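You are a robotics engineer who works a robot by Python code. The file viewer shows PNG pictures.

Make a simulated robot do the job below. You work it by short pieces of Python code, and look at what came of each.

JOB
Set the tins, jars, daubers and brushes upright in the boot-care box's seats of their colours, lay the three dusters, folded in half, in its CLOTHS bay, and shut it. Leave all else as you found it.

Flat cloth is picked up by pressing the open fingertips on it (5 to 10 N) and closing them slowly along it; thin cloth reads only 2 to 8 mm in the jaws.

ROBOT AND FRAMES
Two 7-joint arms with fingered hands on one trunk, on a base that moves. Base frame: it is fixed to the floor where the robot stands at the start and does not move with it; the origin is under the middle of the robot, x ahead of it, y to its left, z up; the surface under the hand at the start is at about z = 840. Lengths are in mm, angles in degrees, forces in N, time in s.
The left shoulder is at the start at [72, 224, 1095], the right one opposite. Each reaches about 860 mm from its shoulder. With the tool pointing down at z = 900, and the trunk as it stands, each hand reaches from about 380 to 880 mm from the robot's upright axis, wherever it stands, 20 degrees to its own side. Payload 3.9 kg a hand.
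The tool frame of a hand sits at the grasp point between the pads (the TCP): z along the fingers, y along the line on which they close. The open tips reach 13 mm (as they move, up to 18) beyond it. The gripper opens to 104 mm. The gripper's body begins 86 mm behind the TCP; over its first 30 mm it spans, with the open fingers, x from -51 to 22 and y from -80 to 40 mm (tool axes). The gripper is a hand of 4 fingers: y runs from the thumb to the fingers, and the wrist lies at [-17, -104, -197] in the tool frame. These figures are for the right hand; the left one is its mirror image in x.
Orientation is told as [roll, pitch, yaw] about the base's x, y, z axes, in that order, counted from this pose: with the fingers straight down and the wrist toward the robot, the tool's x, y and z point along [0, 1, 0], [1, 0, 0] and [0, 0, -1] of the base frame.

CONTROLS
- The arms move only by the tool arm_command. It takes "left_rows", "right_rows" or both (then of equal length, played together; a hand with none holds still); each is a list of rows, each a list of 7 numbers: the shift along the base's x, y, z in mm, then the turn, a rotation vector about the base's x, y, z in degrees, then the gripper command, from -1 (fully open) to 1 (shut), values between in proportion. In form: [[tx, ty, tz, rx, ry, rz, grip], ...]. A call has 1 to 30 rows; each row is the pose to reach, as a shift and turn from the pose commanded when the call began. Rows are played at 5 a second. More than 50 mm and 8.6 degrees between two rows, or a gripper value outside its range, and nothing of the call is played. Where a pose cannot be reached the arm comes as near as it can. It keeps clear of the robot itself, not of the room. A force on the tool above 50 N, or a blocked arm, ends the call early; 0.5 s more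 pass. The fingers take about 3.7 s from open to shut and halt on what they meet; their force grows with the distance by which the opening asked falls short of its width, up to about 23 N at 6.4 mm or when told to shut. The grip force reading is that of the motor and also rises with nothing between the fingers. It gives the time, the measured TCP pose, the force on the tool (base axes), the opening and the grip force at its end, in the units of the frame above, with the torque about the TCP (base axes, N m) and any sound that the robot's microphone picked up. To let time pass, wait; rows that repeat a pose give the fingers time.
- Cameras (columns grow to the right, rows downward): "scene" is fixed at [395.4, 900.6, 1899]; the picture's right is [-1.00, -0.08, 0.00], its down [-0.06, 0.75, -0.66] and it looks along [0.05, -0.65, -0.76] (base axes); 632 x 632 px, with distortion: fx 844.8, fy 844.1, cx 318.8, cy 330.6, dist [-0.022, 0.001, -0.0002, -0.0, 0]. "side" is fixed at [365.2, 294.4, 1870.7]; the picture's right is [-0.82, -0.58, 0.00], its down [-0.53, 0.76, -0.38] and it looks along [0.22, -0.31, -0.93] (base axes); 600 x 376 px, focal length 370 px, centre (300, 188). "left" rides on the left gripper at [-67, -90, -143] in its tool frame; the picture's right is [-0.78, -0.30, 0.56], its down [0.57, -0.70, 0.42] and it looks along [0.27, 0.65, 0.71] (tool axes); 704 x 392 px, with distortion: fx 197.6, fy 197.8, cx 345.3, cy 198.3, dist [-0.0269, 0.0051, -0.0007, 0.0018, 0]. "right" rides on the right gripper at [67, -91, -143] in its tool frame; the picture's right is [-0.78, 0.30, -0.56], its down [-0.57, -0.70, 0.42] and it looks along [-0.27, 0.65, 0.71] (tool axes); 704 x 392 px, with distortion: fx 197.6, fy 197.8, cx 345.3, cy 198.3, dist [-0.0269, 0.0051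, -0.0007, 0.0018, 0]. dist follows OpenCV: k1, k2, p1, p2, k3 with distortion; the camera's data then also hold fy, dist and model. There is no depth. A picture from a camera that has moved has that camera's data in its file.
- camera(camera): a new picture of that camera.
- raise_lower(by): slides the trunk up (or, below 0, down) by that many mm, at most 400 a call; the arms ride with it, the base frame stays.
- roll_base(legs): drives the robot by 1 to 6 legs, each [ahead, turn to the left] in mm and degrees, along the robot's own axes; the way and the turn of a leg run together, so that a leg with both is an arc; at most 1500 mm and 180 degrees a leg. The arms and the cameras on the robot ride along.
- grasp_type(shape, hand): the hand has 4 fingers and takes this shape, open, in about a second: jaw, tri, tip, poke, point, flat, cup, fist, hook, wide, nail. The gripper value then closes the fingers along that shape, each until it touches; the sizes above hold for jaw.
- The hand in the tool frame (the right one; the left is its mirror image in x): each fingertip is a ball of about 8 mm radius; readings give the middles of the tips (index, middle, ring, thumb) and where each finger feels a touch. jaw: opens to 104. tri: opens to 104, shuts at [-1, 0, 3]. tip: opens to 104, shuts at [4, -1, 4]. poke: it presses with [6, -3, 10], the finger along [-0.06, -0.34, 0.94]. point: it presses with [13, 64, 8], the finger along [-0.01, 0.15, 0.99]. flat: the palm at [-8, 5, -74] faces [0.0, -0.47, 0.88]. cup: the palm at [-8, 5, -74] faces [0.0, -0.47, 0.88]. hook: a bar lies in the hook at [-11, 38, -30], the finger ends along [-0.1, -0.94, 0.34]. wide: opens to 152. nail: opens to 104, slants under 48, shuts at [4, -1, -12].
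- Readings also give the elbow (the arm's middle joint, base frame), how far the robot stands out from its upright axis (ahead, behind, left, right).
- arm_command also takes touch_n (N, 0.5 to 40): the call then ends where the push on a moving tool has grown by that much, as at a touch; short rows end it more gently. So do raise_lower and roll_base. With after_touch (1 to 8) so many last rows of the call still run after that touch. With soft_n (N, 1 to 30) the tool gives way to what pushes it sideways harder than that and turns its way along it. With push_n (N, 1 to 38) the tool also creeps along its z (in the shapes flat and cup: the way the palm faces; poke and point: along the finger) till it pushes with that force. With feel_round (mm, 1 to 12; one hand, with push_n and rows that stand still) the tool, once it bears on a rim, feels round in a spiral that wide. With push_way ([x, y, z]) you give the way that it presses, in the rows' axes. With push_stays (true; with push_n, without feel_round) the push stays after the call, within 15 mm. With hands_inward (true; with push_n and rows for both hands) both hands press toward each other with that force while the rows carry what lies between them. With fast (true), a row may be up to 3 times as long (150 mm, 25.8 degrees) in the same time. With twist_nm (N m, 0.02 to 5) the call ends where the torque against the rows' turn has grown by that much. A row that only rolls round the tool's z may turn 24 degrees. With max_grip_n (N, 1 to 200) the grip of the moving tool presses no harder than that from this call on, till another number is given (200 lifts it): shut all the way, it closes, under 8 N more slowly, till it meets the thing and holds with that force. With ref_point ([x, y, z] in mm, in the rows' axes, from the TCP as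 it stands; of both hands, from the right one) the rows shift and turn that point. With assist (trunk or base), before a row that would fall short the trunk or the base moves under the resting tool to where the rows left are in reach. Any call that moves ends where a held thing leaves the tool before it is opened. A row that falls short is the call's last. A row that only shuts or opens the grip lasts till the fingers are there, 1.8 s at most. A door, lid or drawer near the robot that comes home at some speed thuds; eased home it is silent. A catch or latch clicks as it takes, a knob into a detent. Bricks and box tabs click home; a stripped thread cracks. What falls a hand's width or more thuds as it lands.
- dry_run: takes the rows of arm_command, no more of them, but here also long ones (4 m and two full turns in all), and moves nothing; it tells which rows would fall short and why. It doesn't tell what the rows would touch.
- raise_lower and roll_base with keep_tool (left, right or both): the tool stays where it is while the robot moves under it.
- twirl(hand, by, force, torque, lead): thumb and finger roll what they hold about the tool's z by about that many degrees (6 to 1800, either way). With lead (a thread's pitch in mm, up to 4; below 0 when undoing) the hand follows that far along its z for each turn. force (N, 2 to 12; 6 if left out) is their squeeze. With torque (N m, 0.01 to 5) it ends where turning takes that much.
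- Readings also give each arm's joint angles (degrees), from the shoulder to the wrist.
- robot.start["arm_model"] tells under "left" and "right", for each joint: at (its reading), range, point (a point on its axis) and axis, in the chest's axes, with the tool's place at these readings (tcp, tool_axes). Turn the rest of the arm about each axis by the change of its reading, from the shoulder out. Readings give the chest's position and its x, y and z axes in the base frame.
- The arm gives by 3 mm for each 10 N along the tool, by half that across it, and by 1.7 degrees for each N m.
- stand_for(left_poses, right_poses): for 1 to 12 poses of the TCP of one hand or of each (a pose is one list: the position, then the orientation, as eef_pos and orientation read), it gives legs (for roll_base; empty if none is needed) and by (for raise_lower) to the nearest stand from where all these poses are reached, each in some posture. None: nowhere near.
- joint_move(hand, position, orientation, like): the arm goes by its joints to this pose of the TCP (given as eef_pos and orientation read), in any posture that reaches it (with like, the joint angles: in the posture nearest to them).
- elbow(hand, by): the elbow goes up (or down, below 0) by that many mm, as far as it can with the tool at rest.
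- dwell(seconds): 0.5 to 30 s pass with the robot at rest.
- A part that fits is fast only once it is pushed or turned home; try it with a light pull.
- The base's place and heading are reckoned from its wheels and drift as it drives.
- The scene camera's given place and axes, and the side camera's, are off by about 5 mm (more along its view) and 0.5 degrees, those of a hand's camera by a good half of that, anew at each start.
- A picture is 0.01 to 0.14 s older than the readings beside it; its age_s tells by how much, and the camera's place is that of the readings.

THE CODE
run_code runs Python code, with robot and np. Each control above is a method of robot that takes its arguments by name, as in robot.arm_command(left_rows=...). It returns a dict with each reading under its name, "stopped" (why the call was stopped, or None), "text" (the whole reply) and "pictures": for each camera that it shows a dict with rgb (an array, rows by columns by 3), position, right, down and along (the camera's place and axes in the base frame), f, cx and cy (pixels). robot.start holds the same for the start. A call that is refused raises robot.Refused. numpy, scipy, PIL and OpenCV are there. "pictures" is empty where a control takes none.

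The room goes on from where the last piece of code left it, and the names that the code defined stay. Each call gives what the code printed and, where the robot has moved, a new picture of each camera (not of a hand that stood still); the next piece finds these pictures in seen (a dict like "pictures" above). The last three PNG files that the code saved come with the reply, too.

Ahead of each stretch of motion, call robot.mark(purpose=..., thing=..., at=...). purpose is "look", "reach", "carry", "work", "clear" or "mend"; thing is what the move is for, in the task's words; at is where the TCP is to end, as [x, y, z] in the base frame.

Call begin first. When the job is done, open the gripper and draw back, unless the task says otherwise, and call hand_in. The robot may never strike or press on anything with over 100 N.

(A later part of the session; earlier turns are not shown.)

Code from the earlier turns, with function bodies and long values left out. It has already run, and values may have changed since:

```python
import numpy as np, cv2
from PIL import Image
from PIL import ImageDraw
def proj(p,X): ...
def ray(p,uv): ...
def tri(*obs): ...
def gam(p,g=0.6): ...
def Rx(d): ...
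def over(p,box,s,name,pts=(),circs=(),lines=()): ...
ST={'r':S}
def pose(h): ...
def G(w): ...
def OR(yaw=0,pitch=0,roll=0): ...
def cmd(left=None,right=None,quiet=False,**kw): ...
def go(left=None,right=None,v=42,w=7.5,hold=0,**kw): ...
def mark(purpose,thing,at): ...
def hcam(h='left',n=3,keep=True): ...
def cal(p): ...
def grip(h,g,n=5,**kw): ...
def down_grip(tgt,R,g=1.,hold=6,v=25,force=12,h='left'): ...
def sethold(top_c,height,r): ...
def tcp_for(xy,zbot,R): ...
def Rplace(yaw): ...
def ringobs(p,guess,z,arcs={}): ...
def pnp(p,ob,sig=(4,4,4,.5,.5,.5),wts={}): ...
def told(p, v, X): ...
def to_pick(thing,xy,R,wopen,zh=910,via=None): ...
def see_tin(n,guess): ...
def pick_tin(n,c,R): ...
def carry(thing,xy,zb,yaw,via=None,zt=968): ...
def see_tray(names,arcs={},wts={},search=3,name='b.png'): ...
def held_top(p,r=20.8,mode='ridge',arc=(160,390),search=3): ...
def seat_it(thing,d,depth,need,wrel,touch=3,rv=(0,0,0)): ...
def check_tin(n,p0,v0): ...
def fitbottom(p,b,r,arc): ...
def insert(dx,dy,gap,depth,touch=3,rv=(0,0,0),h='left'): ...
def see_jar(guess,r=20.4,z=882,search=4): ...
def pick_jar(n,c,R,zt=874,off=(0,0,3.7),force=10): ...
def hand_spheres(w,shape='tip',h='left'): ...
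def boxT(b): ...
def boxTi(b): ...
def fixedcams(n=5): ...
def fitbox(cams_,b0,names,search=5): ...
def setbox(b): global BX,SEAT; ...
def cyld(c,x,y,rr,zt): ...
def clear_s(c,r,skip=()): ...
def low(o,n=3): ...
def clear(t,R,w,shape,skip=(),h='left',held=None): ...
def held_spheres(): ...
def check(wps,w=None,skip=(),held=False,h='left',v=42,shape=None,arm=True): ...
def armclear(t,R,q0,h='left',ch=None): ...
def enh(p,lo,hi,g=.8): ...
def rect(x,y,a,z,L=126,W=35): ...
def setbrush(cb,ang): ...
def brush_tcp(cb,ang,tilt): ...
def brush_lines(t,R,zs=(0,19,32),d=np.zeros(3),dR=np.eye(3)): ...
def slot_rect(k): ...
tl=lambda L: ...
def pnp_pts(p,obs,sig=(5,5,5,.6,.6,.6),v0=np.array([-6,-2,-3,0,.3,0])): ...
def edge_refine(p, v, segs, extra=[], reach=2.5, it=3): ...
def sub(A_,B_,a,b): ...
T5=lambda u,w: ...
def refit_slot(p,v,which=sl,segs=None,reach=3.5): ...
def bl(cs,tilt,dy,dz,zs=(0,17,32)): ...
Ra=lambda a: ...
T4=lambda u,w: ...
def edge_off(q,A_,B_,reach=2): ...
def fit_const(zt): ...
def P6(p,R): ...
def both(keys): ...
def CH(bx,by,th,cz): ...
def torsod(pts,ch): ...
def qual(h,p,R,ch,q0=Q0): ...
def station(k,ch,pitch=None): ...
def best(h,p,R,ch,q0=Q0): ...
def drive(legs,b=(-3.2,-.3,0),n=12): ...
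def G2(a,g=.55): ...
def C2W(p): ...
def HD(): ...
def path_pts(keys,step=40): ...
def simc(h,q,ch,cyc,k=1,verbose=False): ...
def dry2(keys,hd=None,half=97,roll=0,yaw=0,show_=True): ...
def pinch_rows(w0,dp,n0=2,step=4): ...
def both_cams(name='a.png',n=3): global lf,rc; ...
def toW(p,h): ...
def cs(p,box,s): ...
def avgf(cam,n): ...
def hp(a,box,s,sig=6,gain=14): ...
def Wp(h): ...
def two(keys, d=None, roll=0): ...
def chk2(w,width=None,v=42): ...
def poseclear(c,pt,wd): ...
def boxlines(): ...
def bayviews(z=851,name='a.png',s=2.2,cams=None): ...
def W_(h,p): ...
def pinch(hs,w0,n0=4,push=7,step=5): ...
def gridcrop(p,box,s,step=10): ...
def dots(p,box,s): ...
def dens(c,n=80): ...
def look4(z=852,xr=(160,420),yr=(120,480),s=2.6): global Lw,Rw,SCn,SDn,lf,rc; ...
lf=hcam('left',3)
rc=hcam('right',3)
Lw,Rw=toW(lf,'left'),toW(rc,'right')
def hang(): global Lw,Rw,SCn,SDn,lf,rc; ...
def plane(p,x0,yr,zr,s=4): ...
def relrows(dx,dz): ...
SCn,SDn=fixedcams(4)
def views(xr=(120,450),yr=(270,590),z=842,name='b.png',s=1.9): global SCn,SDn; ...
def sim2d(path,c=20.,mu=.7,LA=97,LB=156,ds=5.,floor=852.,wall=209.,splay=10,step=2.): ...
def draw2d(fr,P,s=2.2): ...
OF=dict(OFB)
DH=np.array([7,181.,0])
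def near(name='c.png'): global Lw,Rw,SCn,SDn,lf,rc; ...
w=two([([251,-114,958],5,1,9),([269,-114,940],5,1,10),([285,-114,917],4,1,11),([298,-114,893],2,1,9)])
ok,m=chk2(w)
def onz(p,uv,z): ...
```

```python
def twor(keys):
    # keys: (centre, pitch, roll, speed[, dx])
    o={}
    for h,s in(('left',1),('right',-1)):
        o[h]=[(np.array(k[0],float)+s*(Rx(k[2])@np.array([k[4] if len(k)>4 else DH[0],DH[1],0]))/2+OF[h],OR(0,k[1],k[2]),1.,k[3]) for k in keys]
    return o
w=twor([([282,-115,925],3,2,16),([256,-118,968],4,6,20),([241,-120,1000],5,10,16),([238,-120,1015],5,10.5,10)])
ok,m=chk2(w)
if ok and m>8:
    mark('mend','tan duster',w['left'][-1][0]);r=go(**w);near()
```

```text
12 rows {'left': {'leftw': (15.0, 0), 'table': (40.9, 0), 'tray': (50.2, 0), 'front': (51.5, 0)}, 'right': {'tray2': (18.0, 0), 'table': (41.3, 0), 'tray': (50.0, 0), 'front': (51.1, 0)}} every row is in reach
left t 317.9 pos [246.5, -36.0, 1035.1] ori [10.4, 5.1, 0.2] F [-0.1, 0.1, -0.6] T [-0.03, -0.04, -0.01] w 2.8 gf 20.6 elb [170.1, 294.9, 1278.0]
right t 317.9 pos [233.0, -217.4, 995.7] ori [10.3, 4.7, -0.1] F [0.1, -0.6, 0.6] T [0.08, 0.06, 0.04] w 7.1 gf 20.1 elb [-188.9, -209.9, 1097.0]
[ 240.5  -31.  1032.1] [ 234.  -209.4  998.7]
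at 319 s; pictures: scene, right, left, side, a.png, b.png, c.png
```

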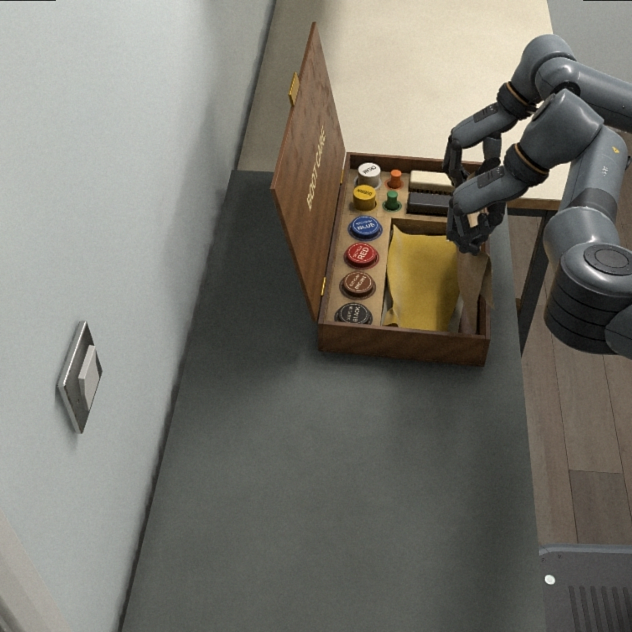

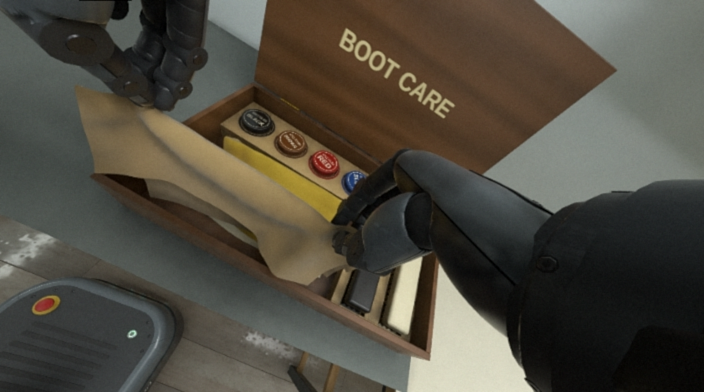

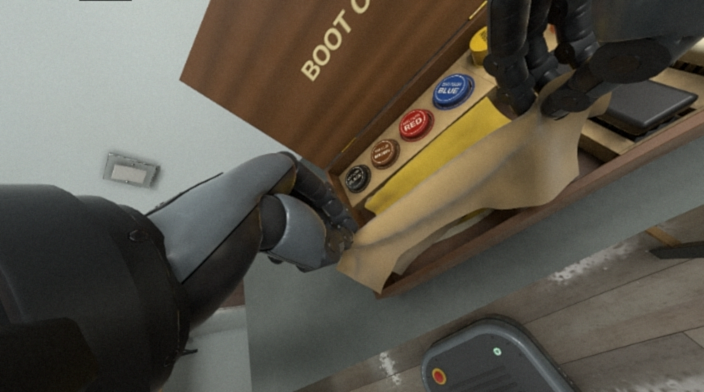

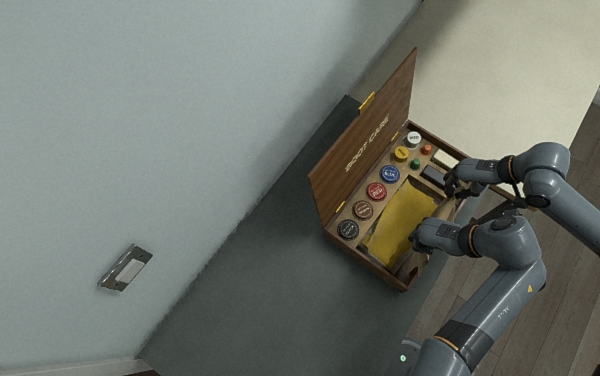

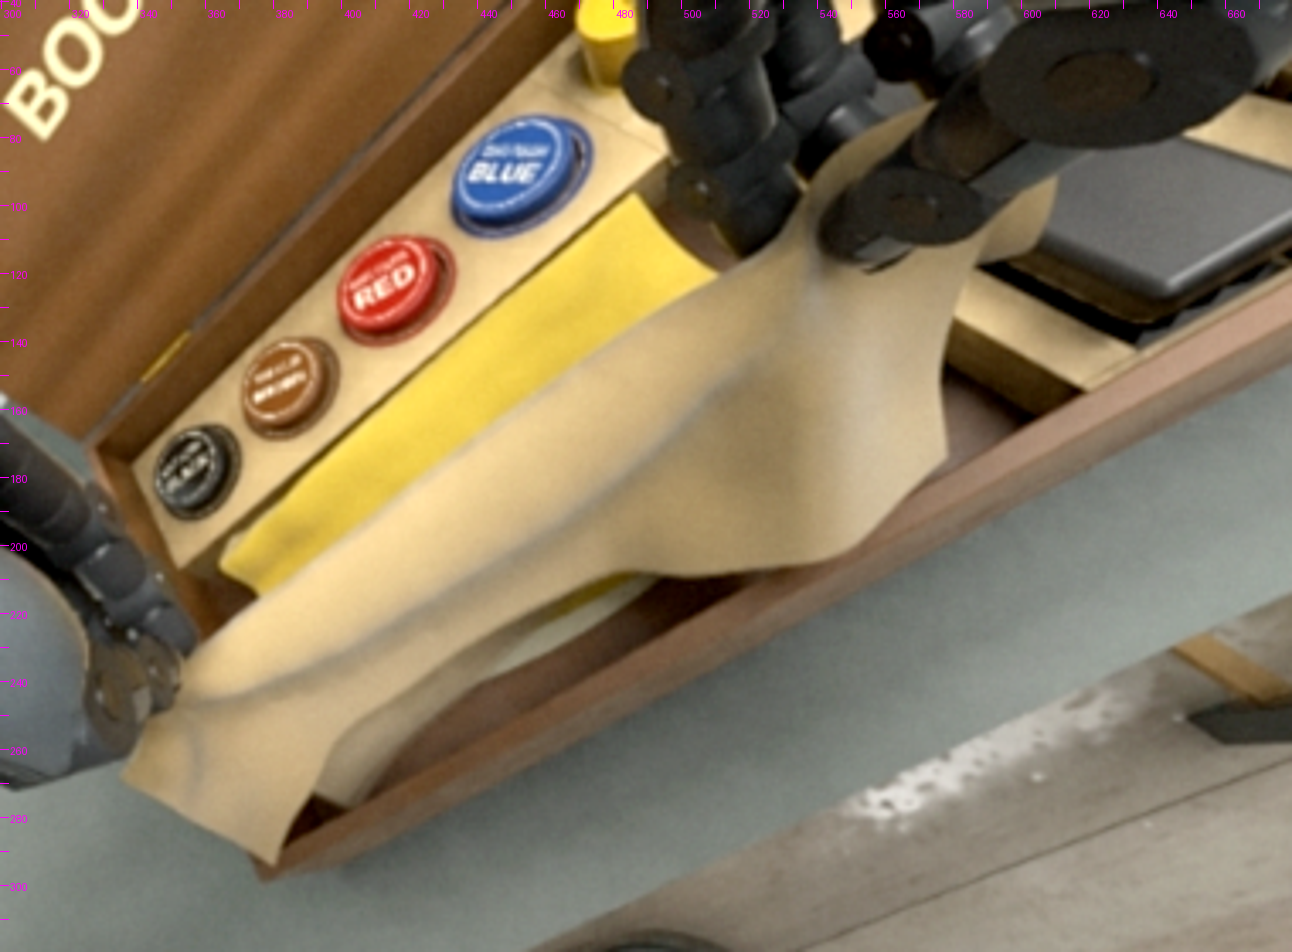

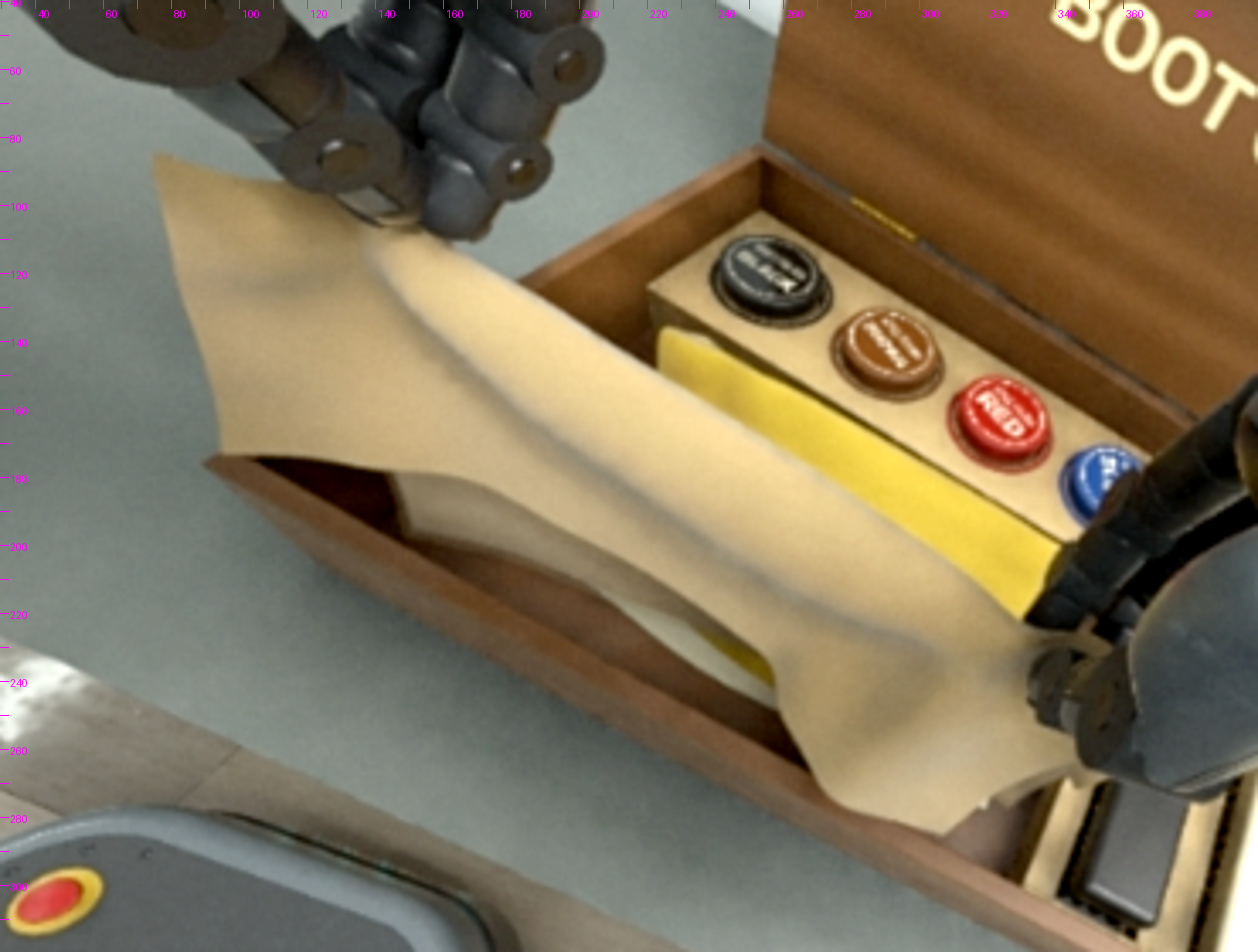

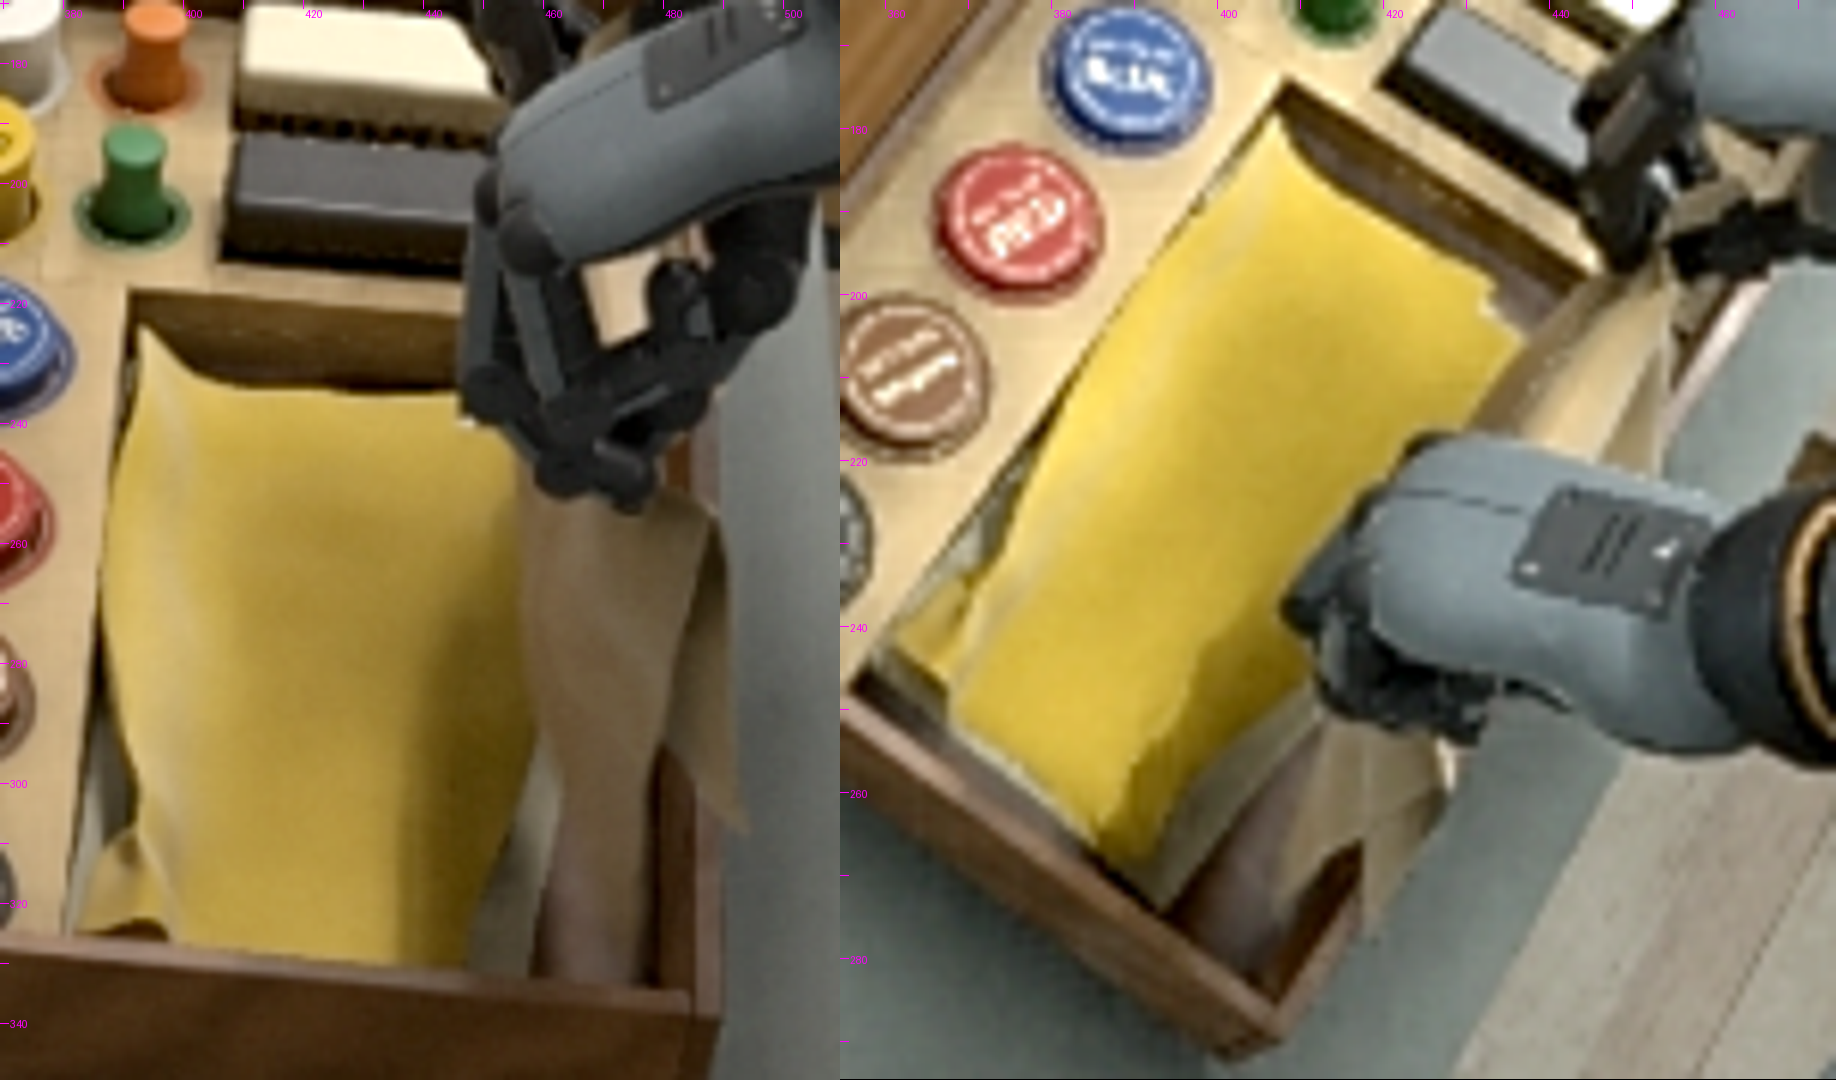

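```python
for n,obs in [('L front',[(Rw,(95,173)),(Lw,(381,294)),(SDn,(418,277.5)),(SCn,(494,308))]),('L back',[(Rw,(150,197)),(Lw,(402,277)),(SDn,(408,275))]),
  ('R front corner',[(Rw,(306,284)),(Lw,(578,174))]),('R bulge',[(Rw,(276,276)),(Lw,(546,204))]),('R flap',[(Rw,(349,270)),(Lw,(604,112))])]:
    print(n,tri(*obs))
for uv in[(175,201),(200,212),(215,222),(318,277)]:print(uv,onz(Rw,uv,855),onz(Rw,uv,875))
for uv in[(436,206),(430,215),(444,197),(412,254),(456,204)]:print(uv,onz(SDn,uv,855),onz(SDn,uv,875))
gridcrop(gam(SDn,.7),(420,170,475,230),16).save('a.png');gridcrop(gam(rc,.7),(270,220,380,310),9).save('b.png')
```

```text
L front (array([201.7,  12.9, 944.4]), [3.5, 1.5, 3.9, 0.9])
L back (array([216.7,   4.2, 883. ]), [1.8, 1.5, 3.2])
R front corner (array([ 201.6, -207.9,  914.1]), [1.6, 1.6])
R bulge (array([ 194.5, -173.1,  917.7]), [1.1, 1.1])
R flap (array([ 224. , -238.3,  952.6]), [0.5, 0.5])
(175, 201) [231.  -4. 855.] [226. -15. 875.]
(200, 212) [233. -39. 855.] [228. -48. 875.]
(215, 222) [231. -64. 855.] [226. -70. 875.]
(318, 277) [ 227. -229.  855.] [ 222. -225.  875.]
(436, 206) [ 245. -227.  855.] [ 248. -217.  875.]
(430, 215) [ 247. -193.  855.] [ 249. -183.  875.]
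(444, 197) [ 239. -266.  855.] [ 242. -255.  875.]
(412, 254) [234. -62. 855.] [237. -55. 875.]
(456, 204) [ 200. -267.  855.] [ 204. -256.  875.]
at 319 s; pictures: a.png, b.png
```

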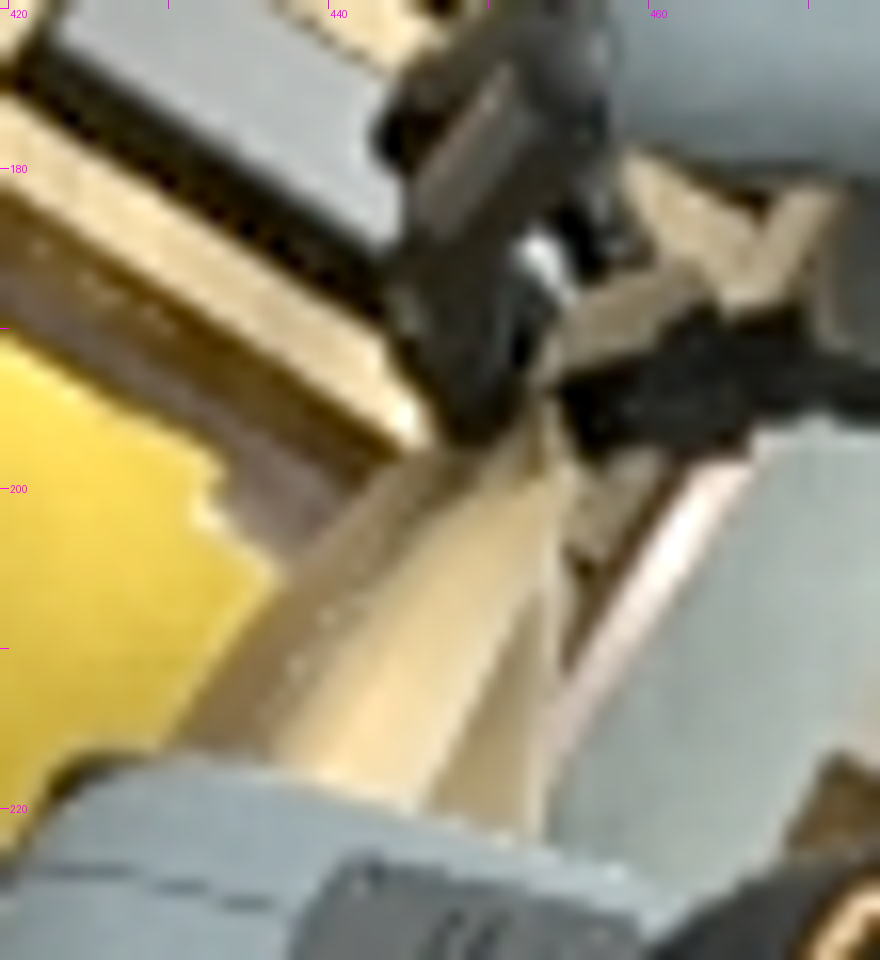

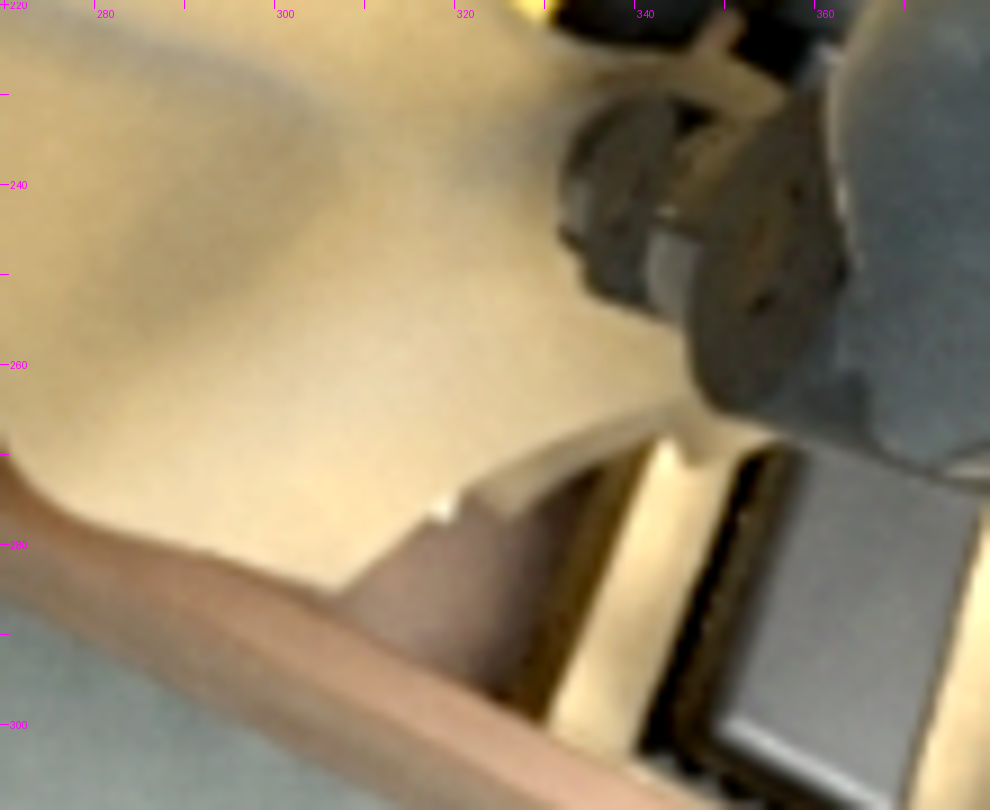

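```python
for uv in[(455,207),(456,204.5),(454.5,212)]:print(uv,tri((Rw,(326,277)),(SDn,uv)))
print([onz(Rw,(326,277),z) for z in(850,870,890,910)])
a=over(gam(lf,.7),(500,80,640,220),6,None,pts=[]);d=ImageDraw.Draw(a)
for z in(850,870,890,910,930):
    u,v=(proj(Lw,onz(Rw,(326,277),z))+.5-[500,80])*6;d.ellipse([u-3,v-3,u+3,v+3],fill='red');d.text((u+4,v),str(z),fill='red')
b=over(gam(SDn,.7),(425,175,475,225),16,None);d=ImageDraw.Draw(b)
for z in(850,870,890,910,930):
    u,v=(proj(SDn,onz(Rw,(326,277),z))+.5-[425,175])*16;d.ellipse([u-3,v-3,u+3,v+3],fill='red');d.text((u+4,v),str(z),fill='red')
im=Image.new('RGB',(a.width+b.width,a.height));im.paste(a,(0,0));im.paste(b,(a.width,0));im.save('a.png')
gridcrop(gam(SCn,.6),(440,230,510,345),9).save('b.png')
```

```text
(455, 207) (array([ 211.9, -221.2,  926.2]), [3.1, 3.1])
(456, 204.5) (array([ 212.4, -222.4,  933.1]), [0.3, 0.3])
(454.5, 212) (array([ 209. , -216.5,  921.3]), [9.9, 9.9])
[array([ 233., -242.,  850.]), array([ 228., -237.,  870.]), array([ 223., -232.,  890.]), array([ 218., -228.,  910.])]
at 319 s; pictures: a.png, b.png
```

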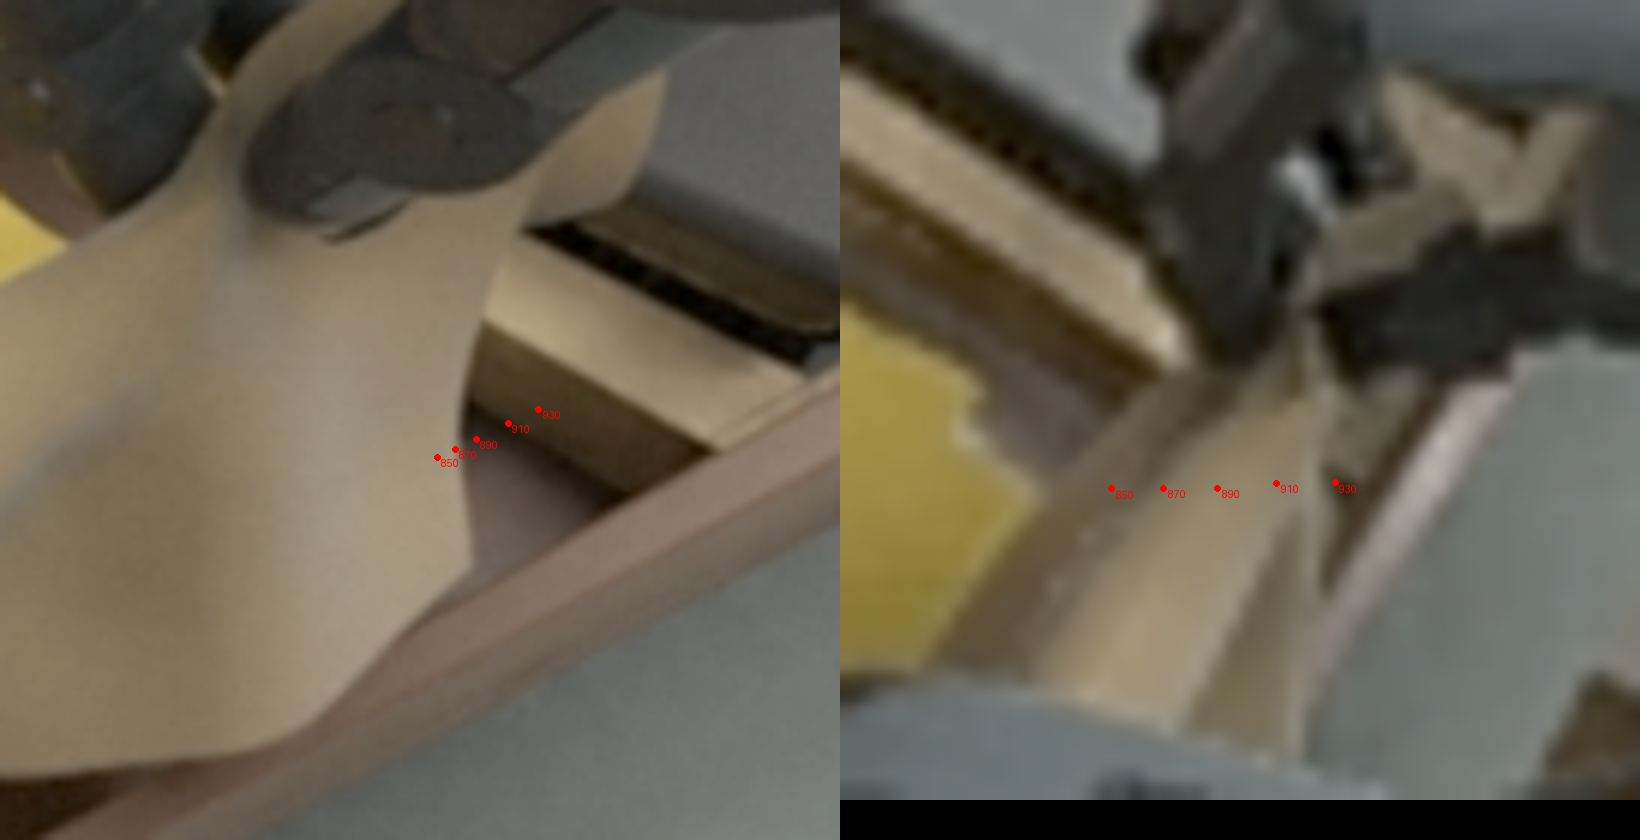

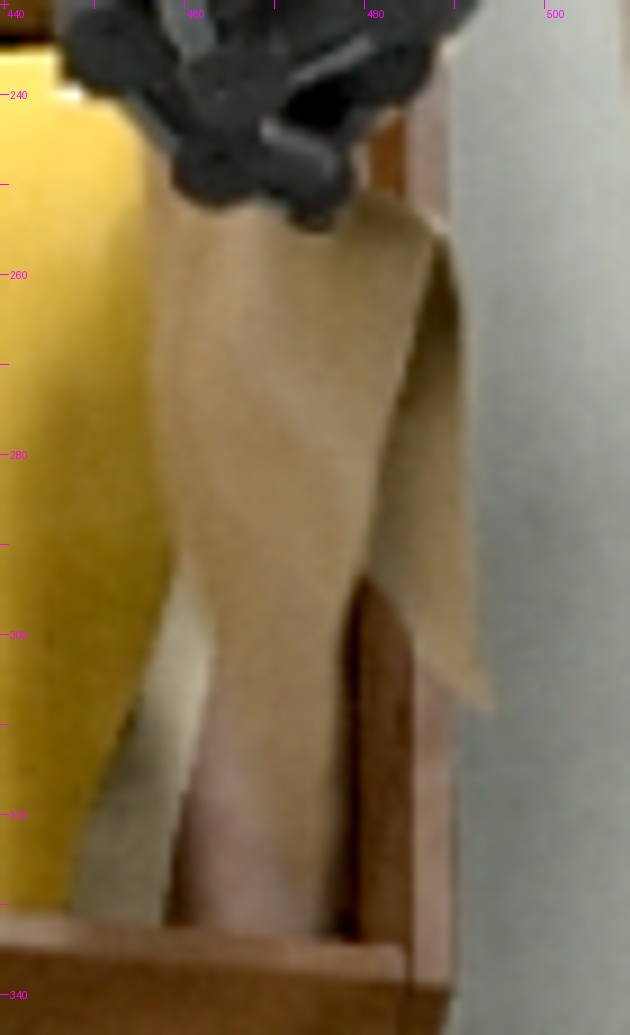

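```python
w=twor([([249,-120,1011],4,10,8),([250,-119,998],4,9,8),([261,-118,982],4,7,9),([253,-117,965],5,5,9),([272,-116,944],4,3,10),([295,-115,920],3,1,12),([316,-114,898],0,0,10)])
ok,m=chk2(w)
if ok and m>8:
    mark('carry','tan duster',w['left'][-1][0]);r=go(**w);near();bayviews(z=855,cams=(Lw,Rw,SDn,SCn),name='c.png')
```

```text
20 rows {'left': {'leftw': (17.7, 19), 'tray': (39.0, 19), 'table': (45.5, 19), 't4': (49.2, 19)}, 'right': {'tray2': (21.5, 19), 'tray': (38.4, 19), 'gd': (44.0, 19), 'table': (45.5, 19)}} every row is in reach
left t 323.8 pos [326.0, -28.6, 901.0] ori [0.4, -0.2, -0.1] F [-0.1, -0.2, -0.3] T [0.01, -0.04, 0.02] w 2.8 gf 19.9 elb [170.9, 313.9, 1217.1]
right t 323.8 pos [311.5, -212.8, 894.6] ori [0.4, 0.0, 0.0] F [-0.1, -0.4, 1.1] T [0.06, 0.08, 0.04] w 7.1 gf 19.9 elb [-142.0, -199.8, 1066.9]
[320.  -23.6 898. ] [ 312.5 -204.8  897.6]
at 324 s; pictures: scene, right, left, side, a.png, b.png, c.png
```

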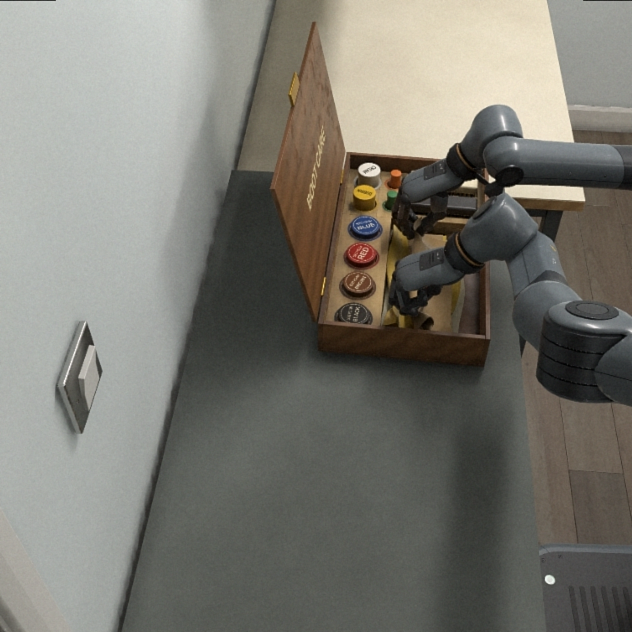

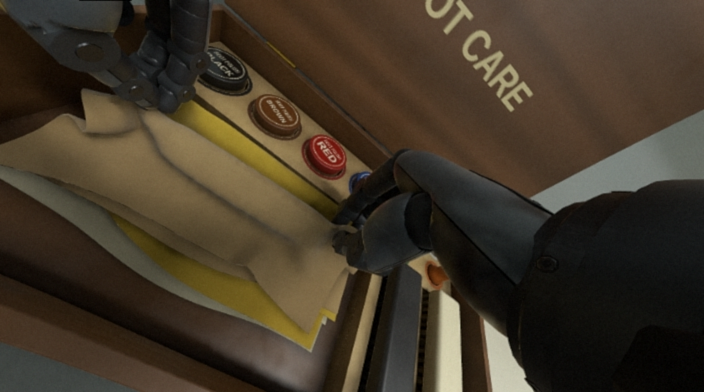

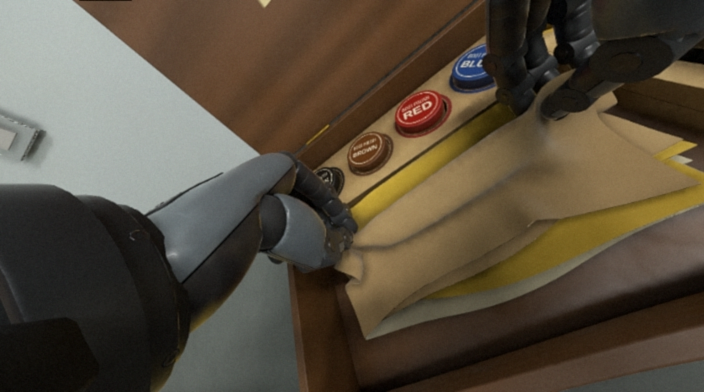

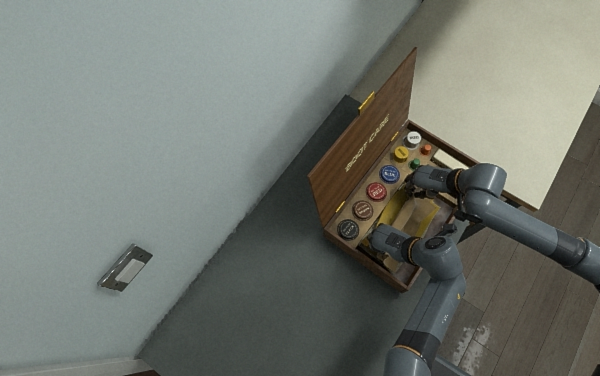

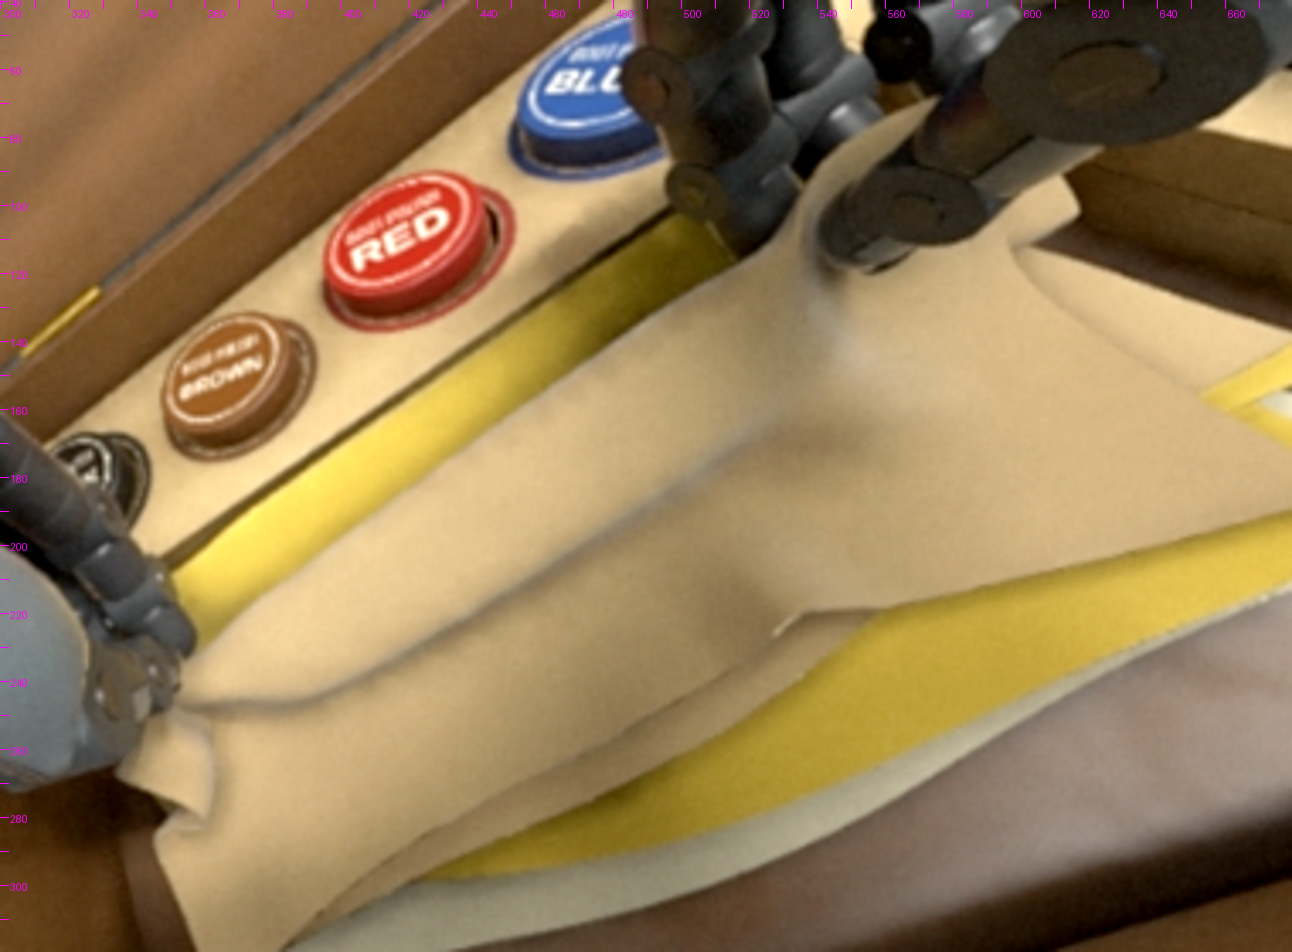

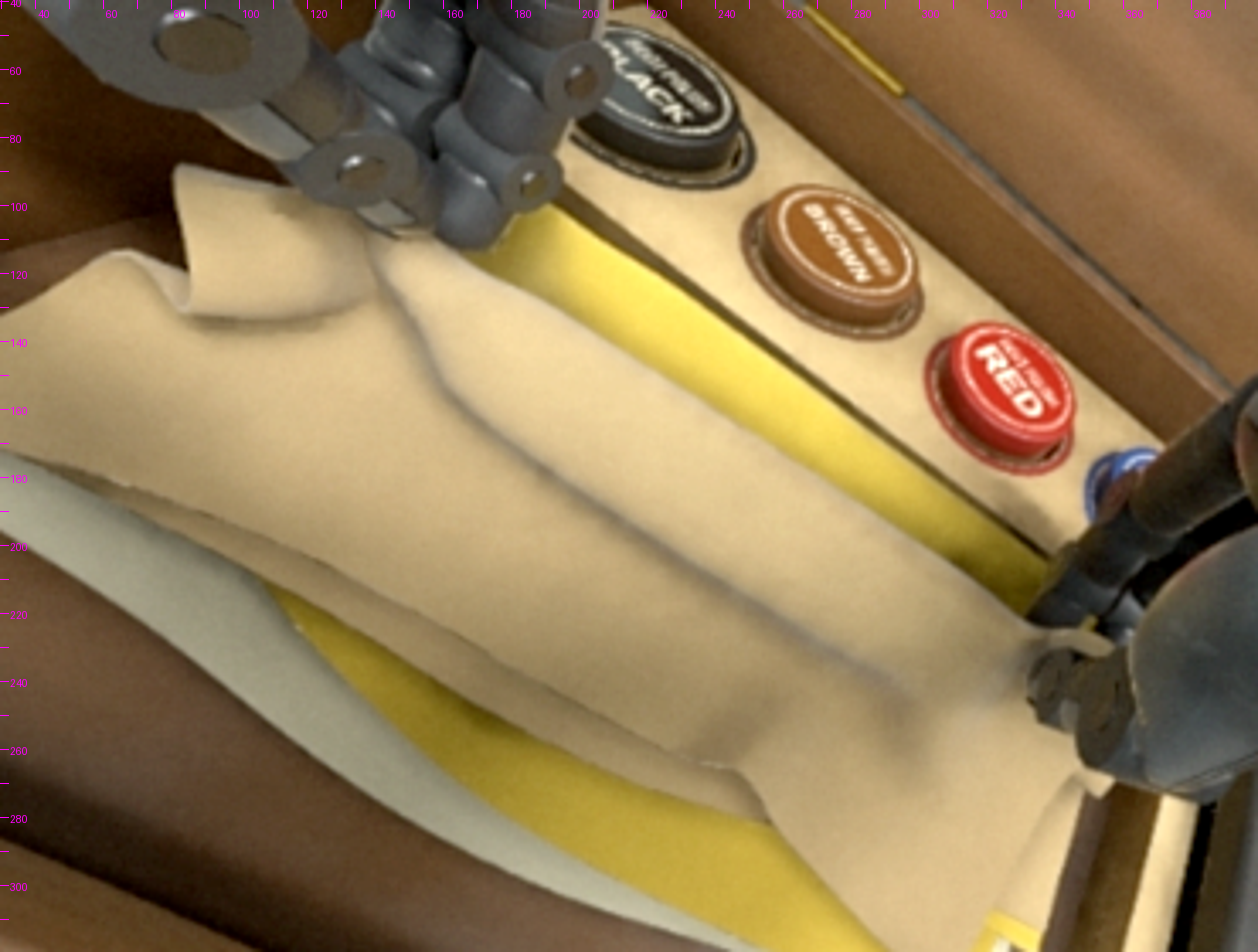

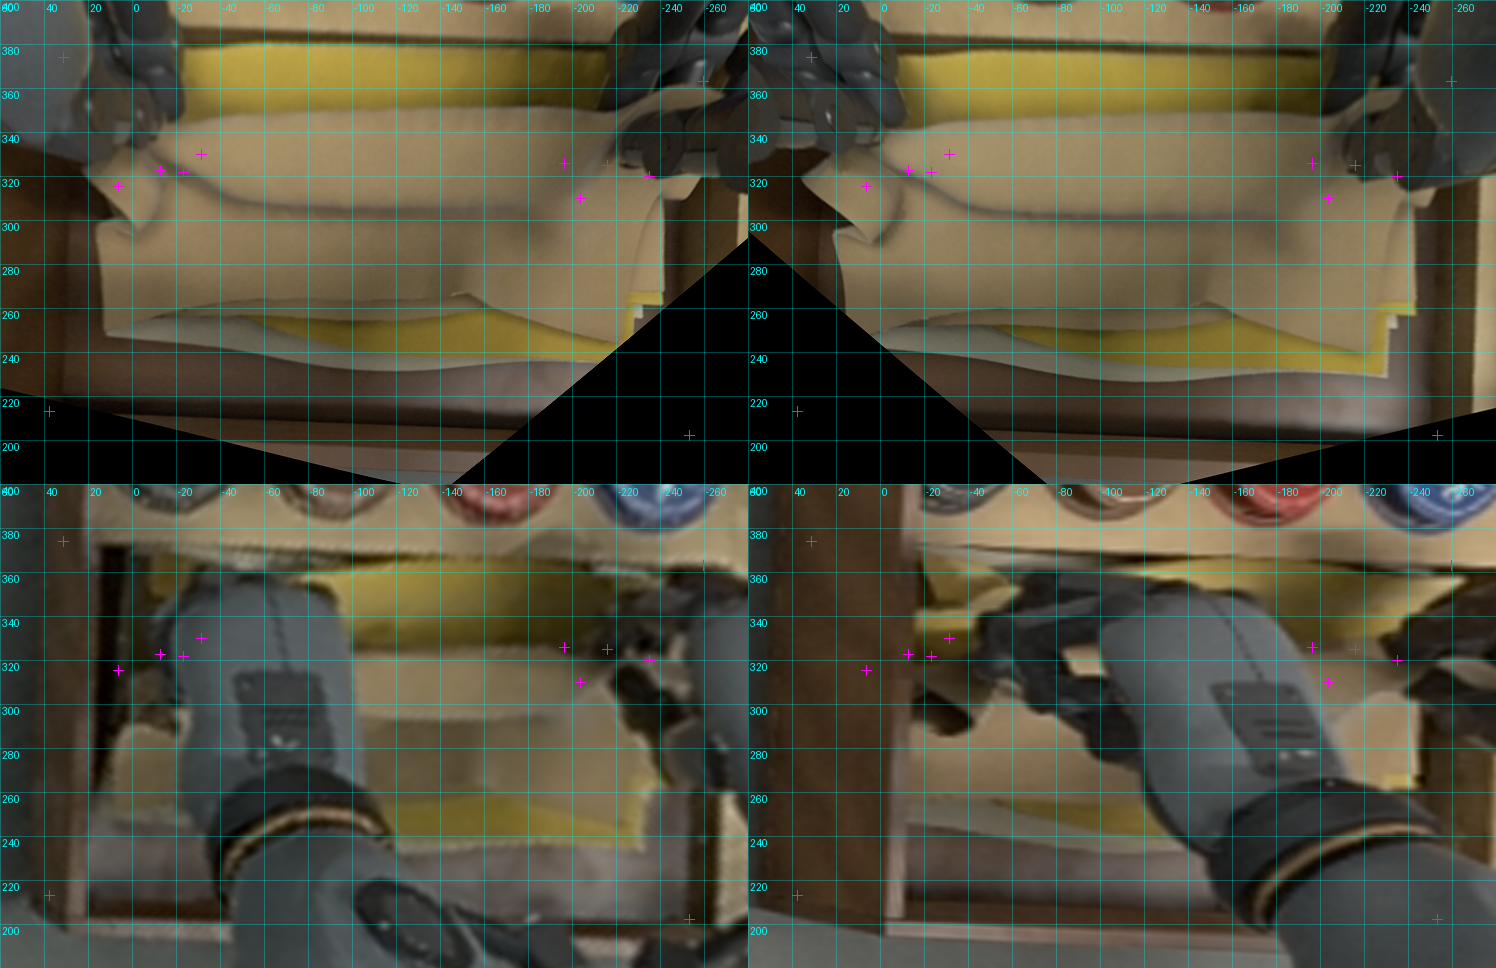

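```python
print(pose('left')[0],pose('right')[0],ST['r']['time'])
w=two([([330,-114,891],-4,1,7)])
ok,m=chk2(w)
if ok and m>8 and Wp('left')[2]<905:
    mark('carry','tan duster',w['left'][-1][0]);r=go(**w)
    rows=[[0,0,0,0,0,0,G(18)],[0,0,1,0,0,0,G(22)],[1,0,4,0,0,0,G(26)],[1,0,10,0,0,0,G(30)],[0,0,20,0,0,0,G(33)],[-2,0,36,0,1,0,G(36)],[-6,0,58,0,3,0,G(40)],[-11,0,80,0,5,0,G(44)],[-14,0,94,0,6,0,G(46)]]
    print(poseclear([331,-114,895],-4,30))
    mark('clear','tan duster',pose('left')[0]+[-14,0,94]);r=cmd(left=rows,right=rows)
    near();bayviews(z=860,cams=(Lw,Rw,SDn,SCn),name='b.png')
```

```text
[326.  -28.6 901. ] [ 311.5 -212.8  894.6] 323.8
5 rows {'left': {'leftw': (14.0, 4), 'tray': (24.1, 4), 't4': (35.0, 4), 'table': (38.9, 4)}, 'right': {'tray2': (18.0, 4), 'tray': (23.6, 4), 't1': (34.8, 4), 'gd': (37.9, 4)}} every row is in reach
STOPPED: stopped in row 5 (left hand): the held thing left the tool; the commanded pose is now the measured one
left t 325.1 pos [339.0, -28.5, 893.4] ori [0.0, -3.8, -0.1] F [-0.3, 0.2, -0.1] T [-0.04, -0.05, -0.01] w 0.0 gf 0.0 elb [166.0, 315.1, 1200.0]
right t 325.1 pos [324.9, -212.4, 887.6] ori [-0.2, -3.7, 0.0] F [-0.2, -0.5, 1.3] T [0.06, 0.1, 0.04] w 7.1 gf 19.2 elb [-140.1, -192.1, 1060.1]
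{'left': {'tray': 14.9, 'leftw': 16.2, 't4': 24.9}, 'right': {'tray': 14.6, 'tray2': 21.4, 't1': 24.8}}
left t 328.3 pos [324.9, -28.7, 987.4] ori [-0.2, 2.2, -0.3] F [-0.3, 0.3, 0.0] T [-0.05, -0.04, -0.01] w 45.1 gf 0.0 elb [186.0, 327.9, 1275.0]
right t 328.3 pos [311.5, -212.5, 981.3] ori [-0.2, 2.1, -0.2] F [-0.1, 0.1, 0.6] T [-0.01, 0.05, 0.0] w 45.1 gf 0.2 elb [-126.2, -223.9, 1093.0]
[318.9 -23.7 984.4] [ 312.5 -204.5  984.3]
at 328 s; pictures: scene, right, left, side, a.png, c.png, b.png
```

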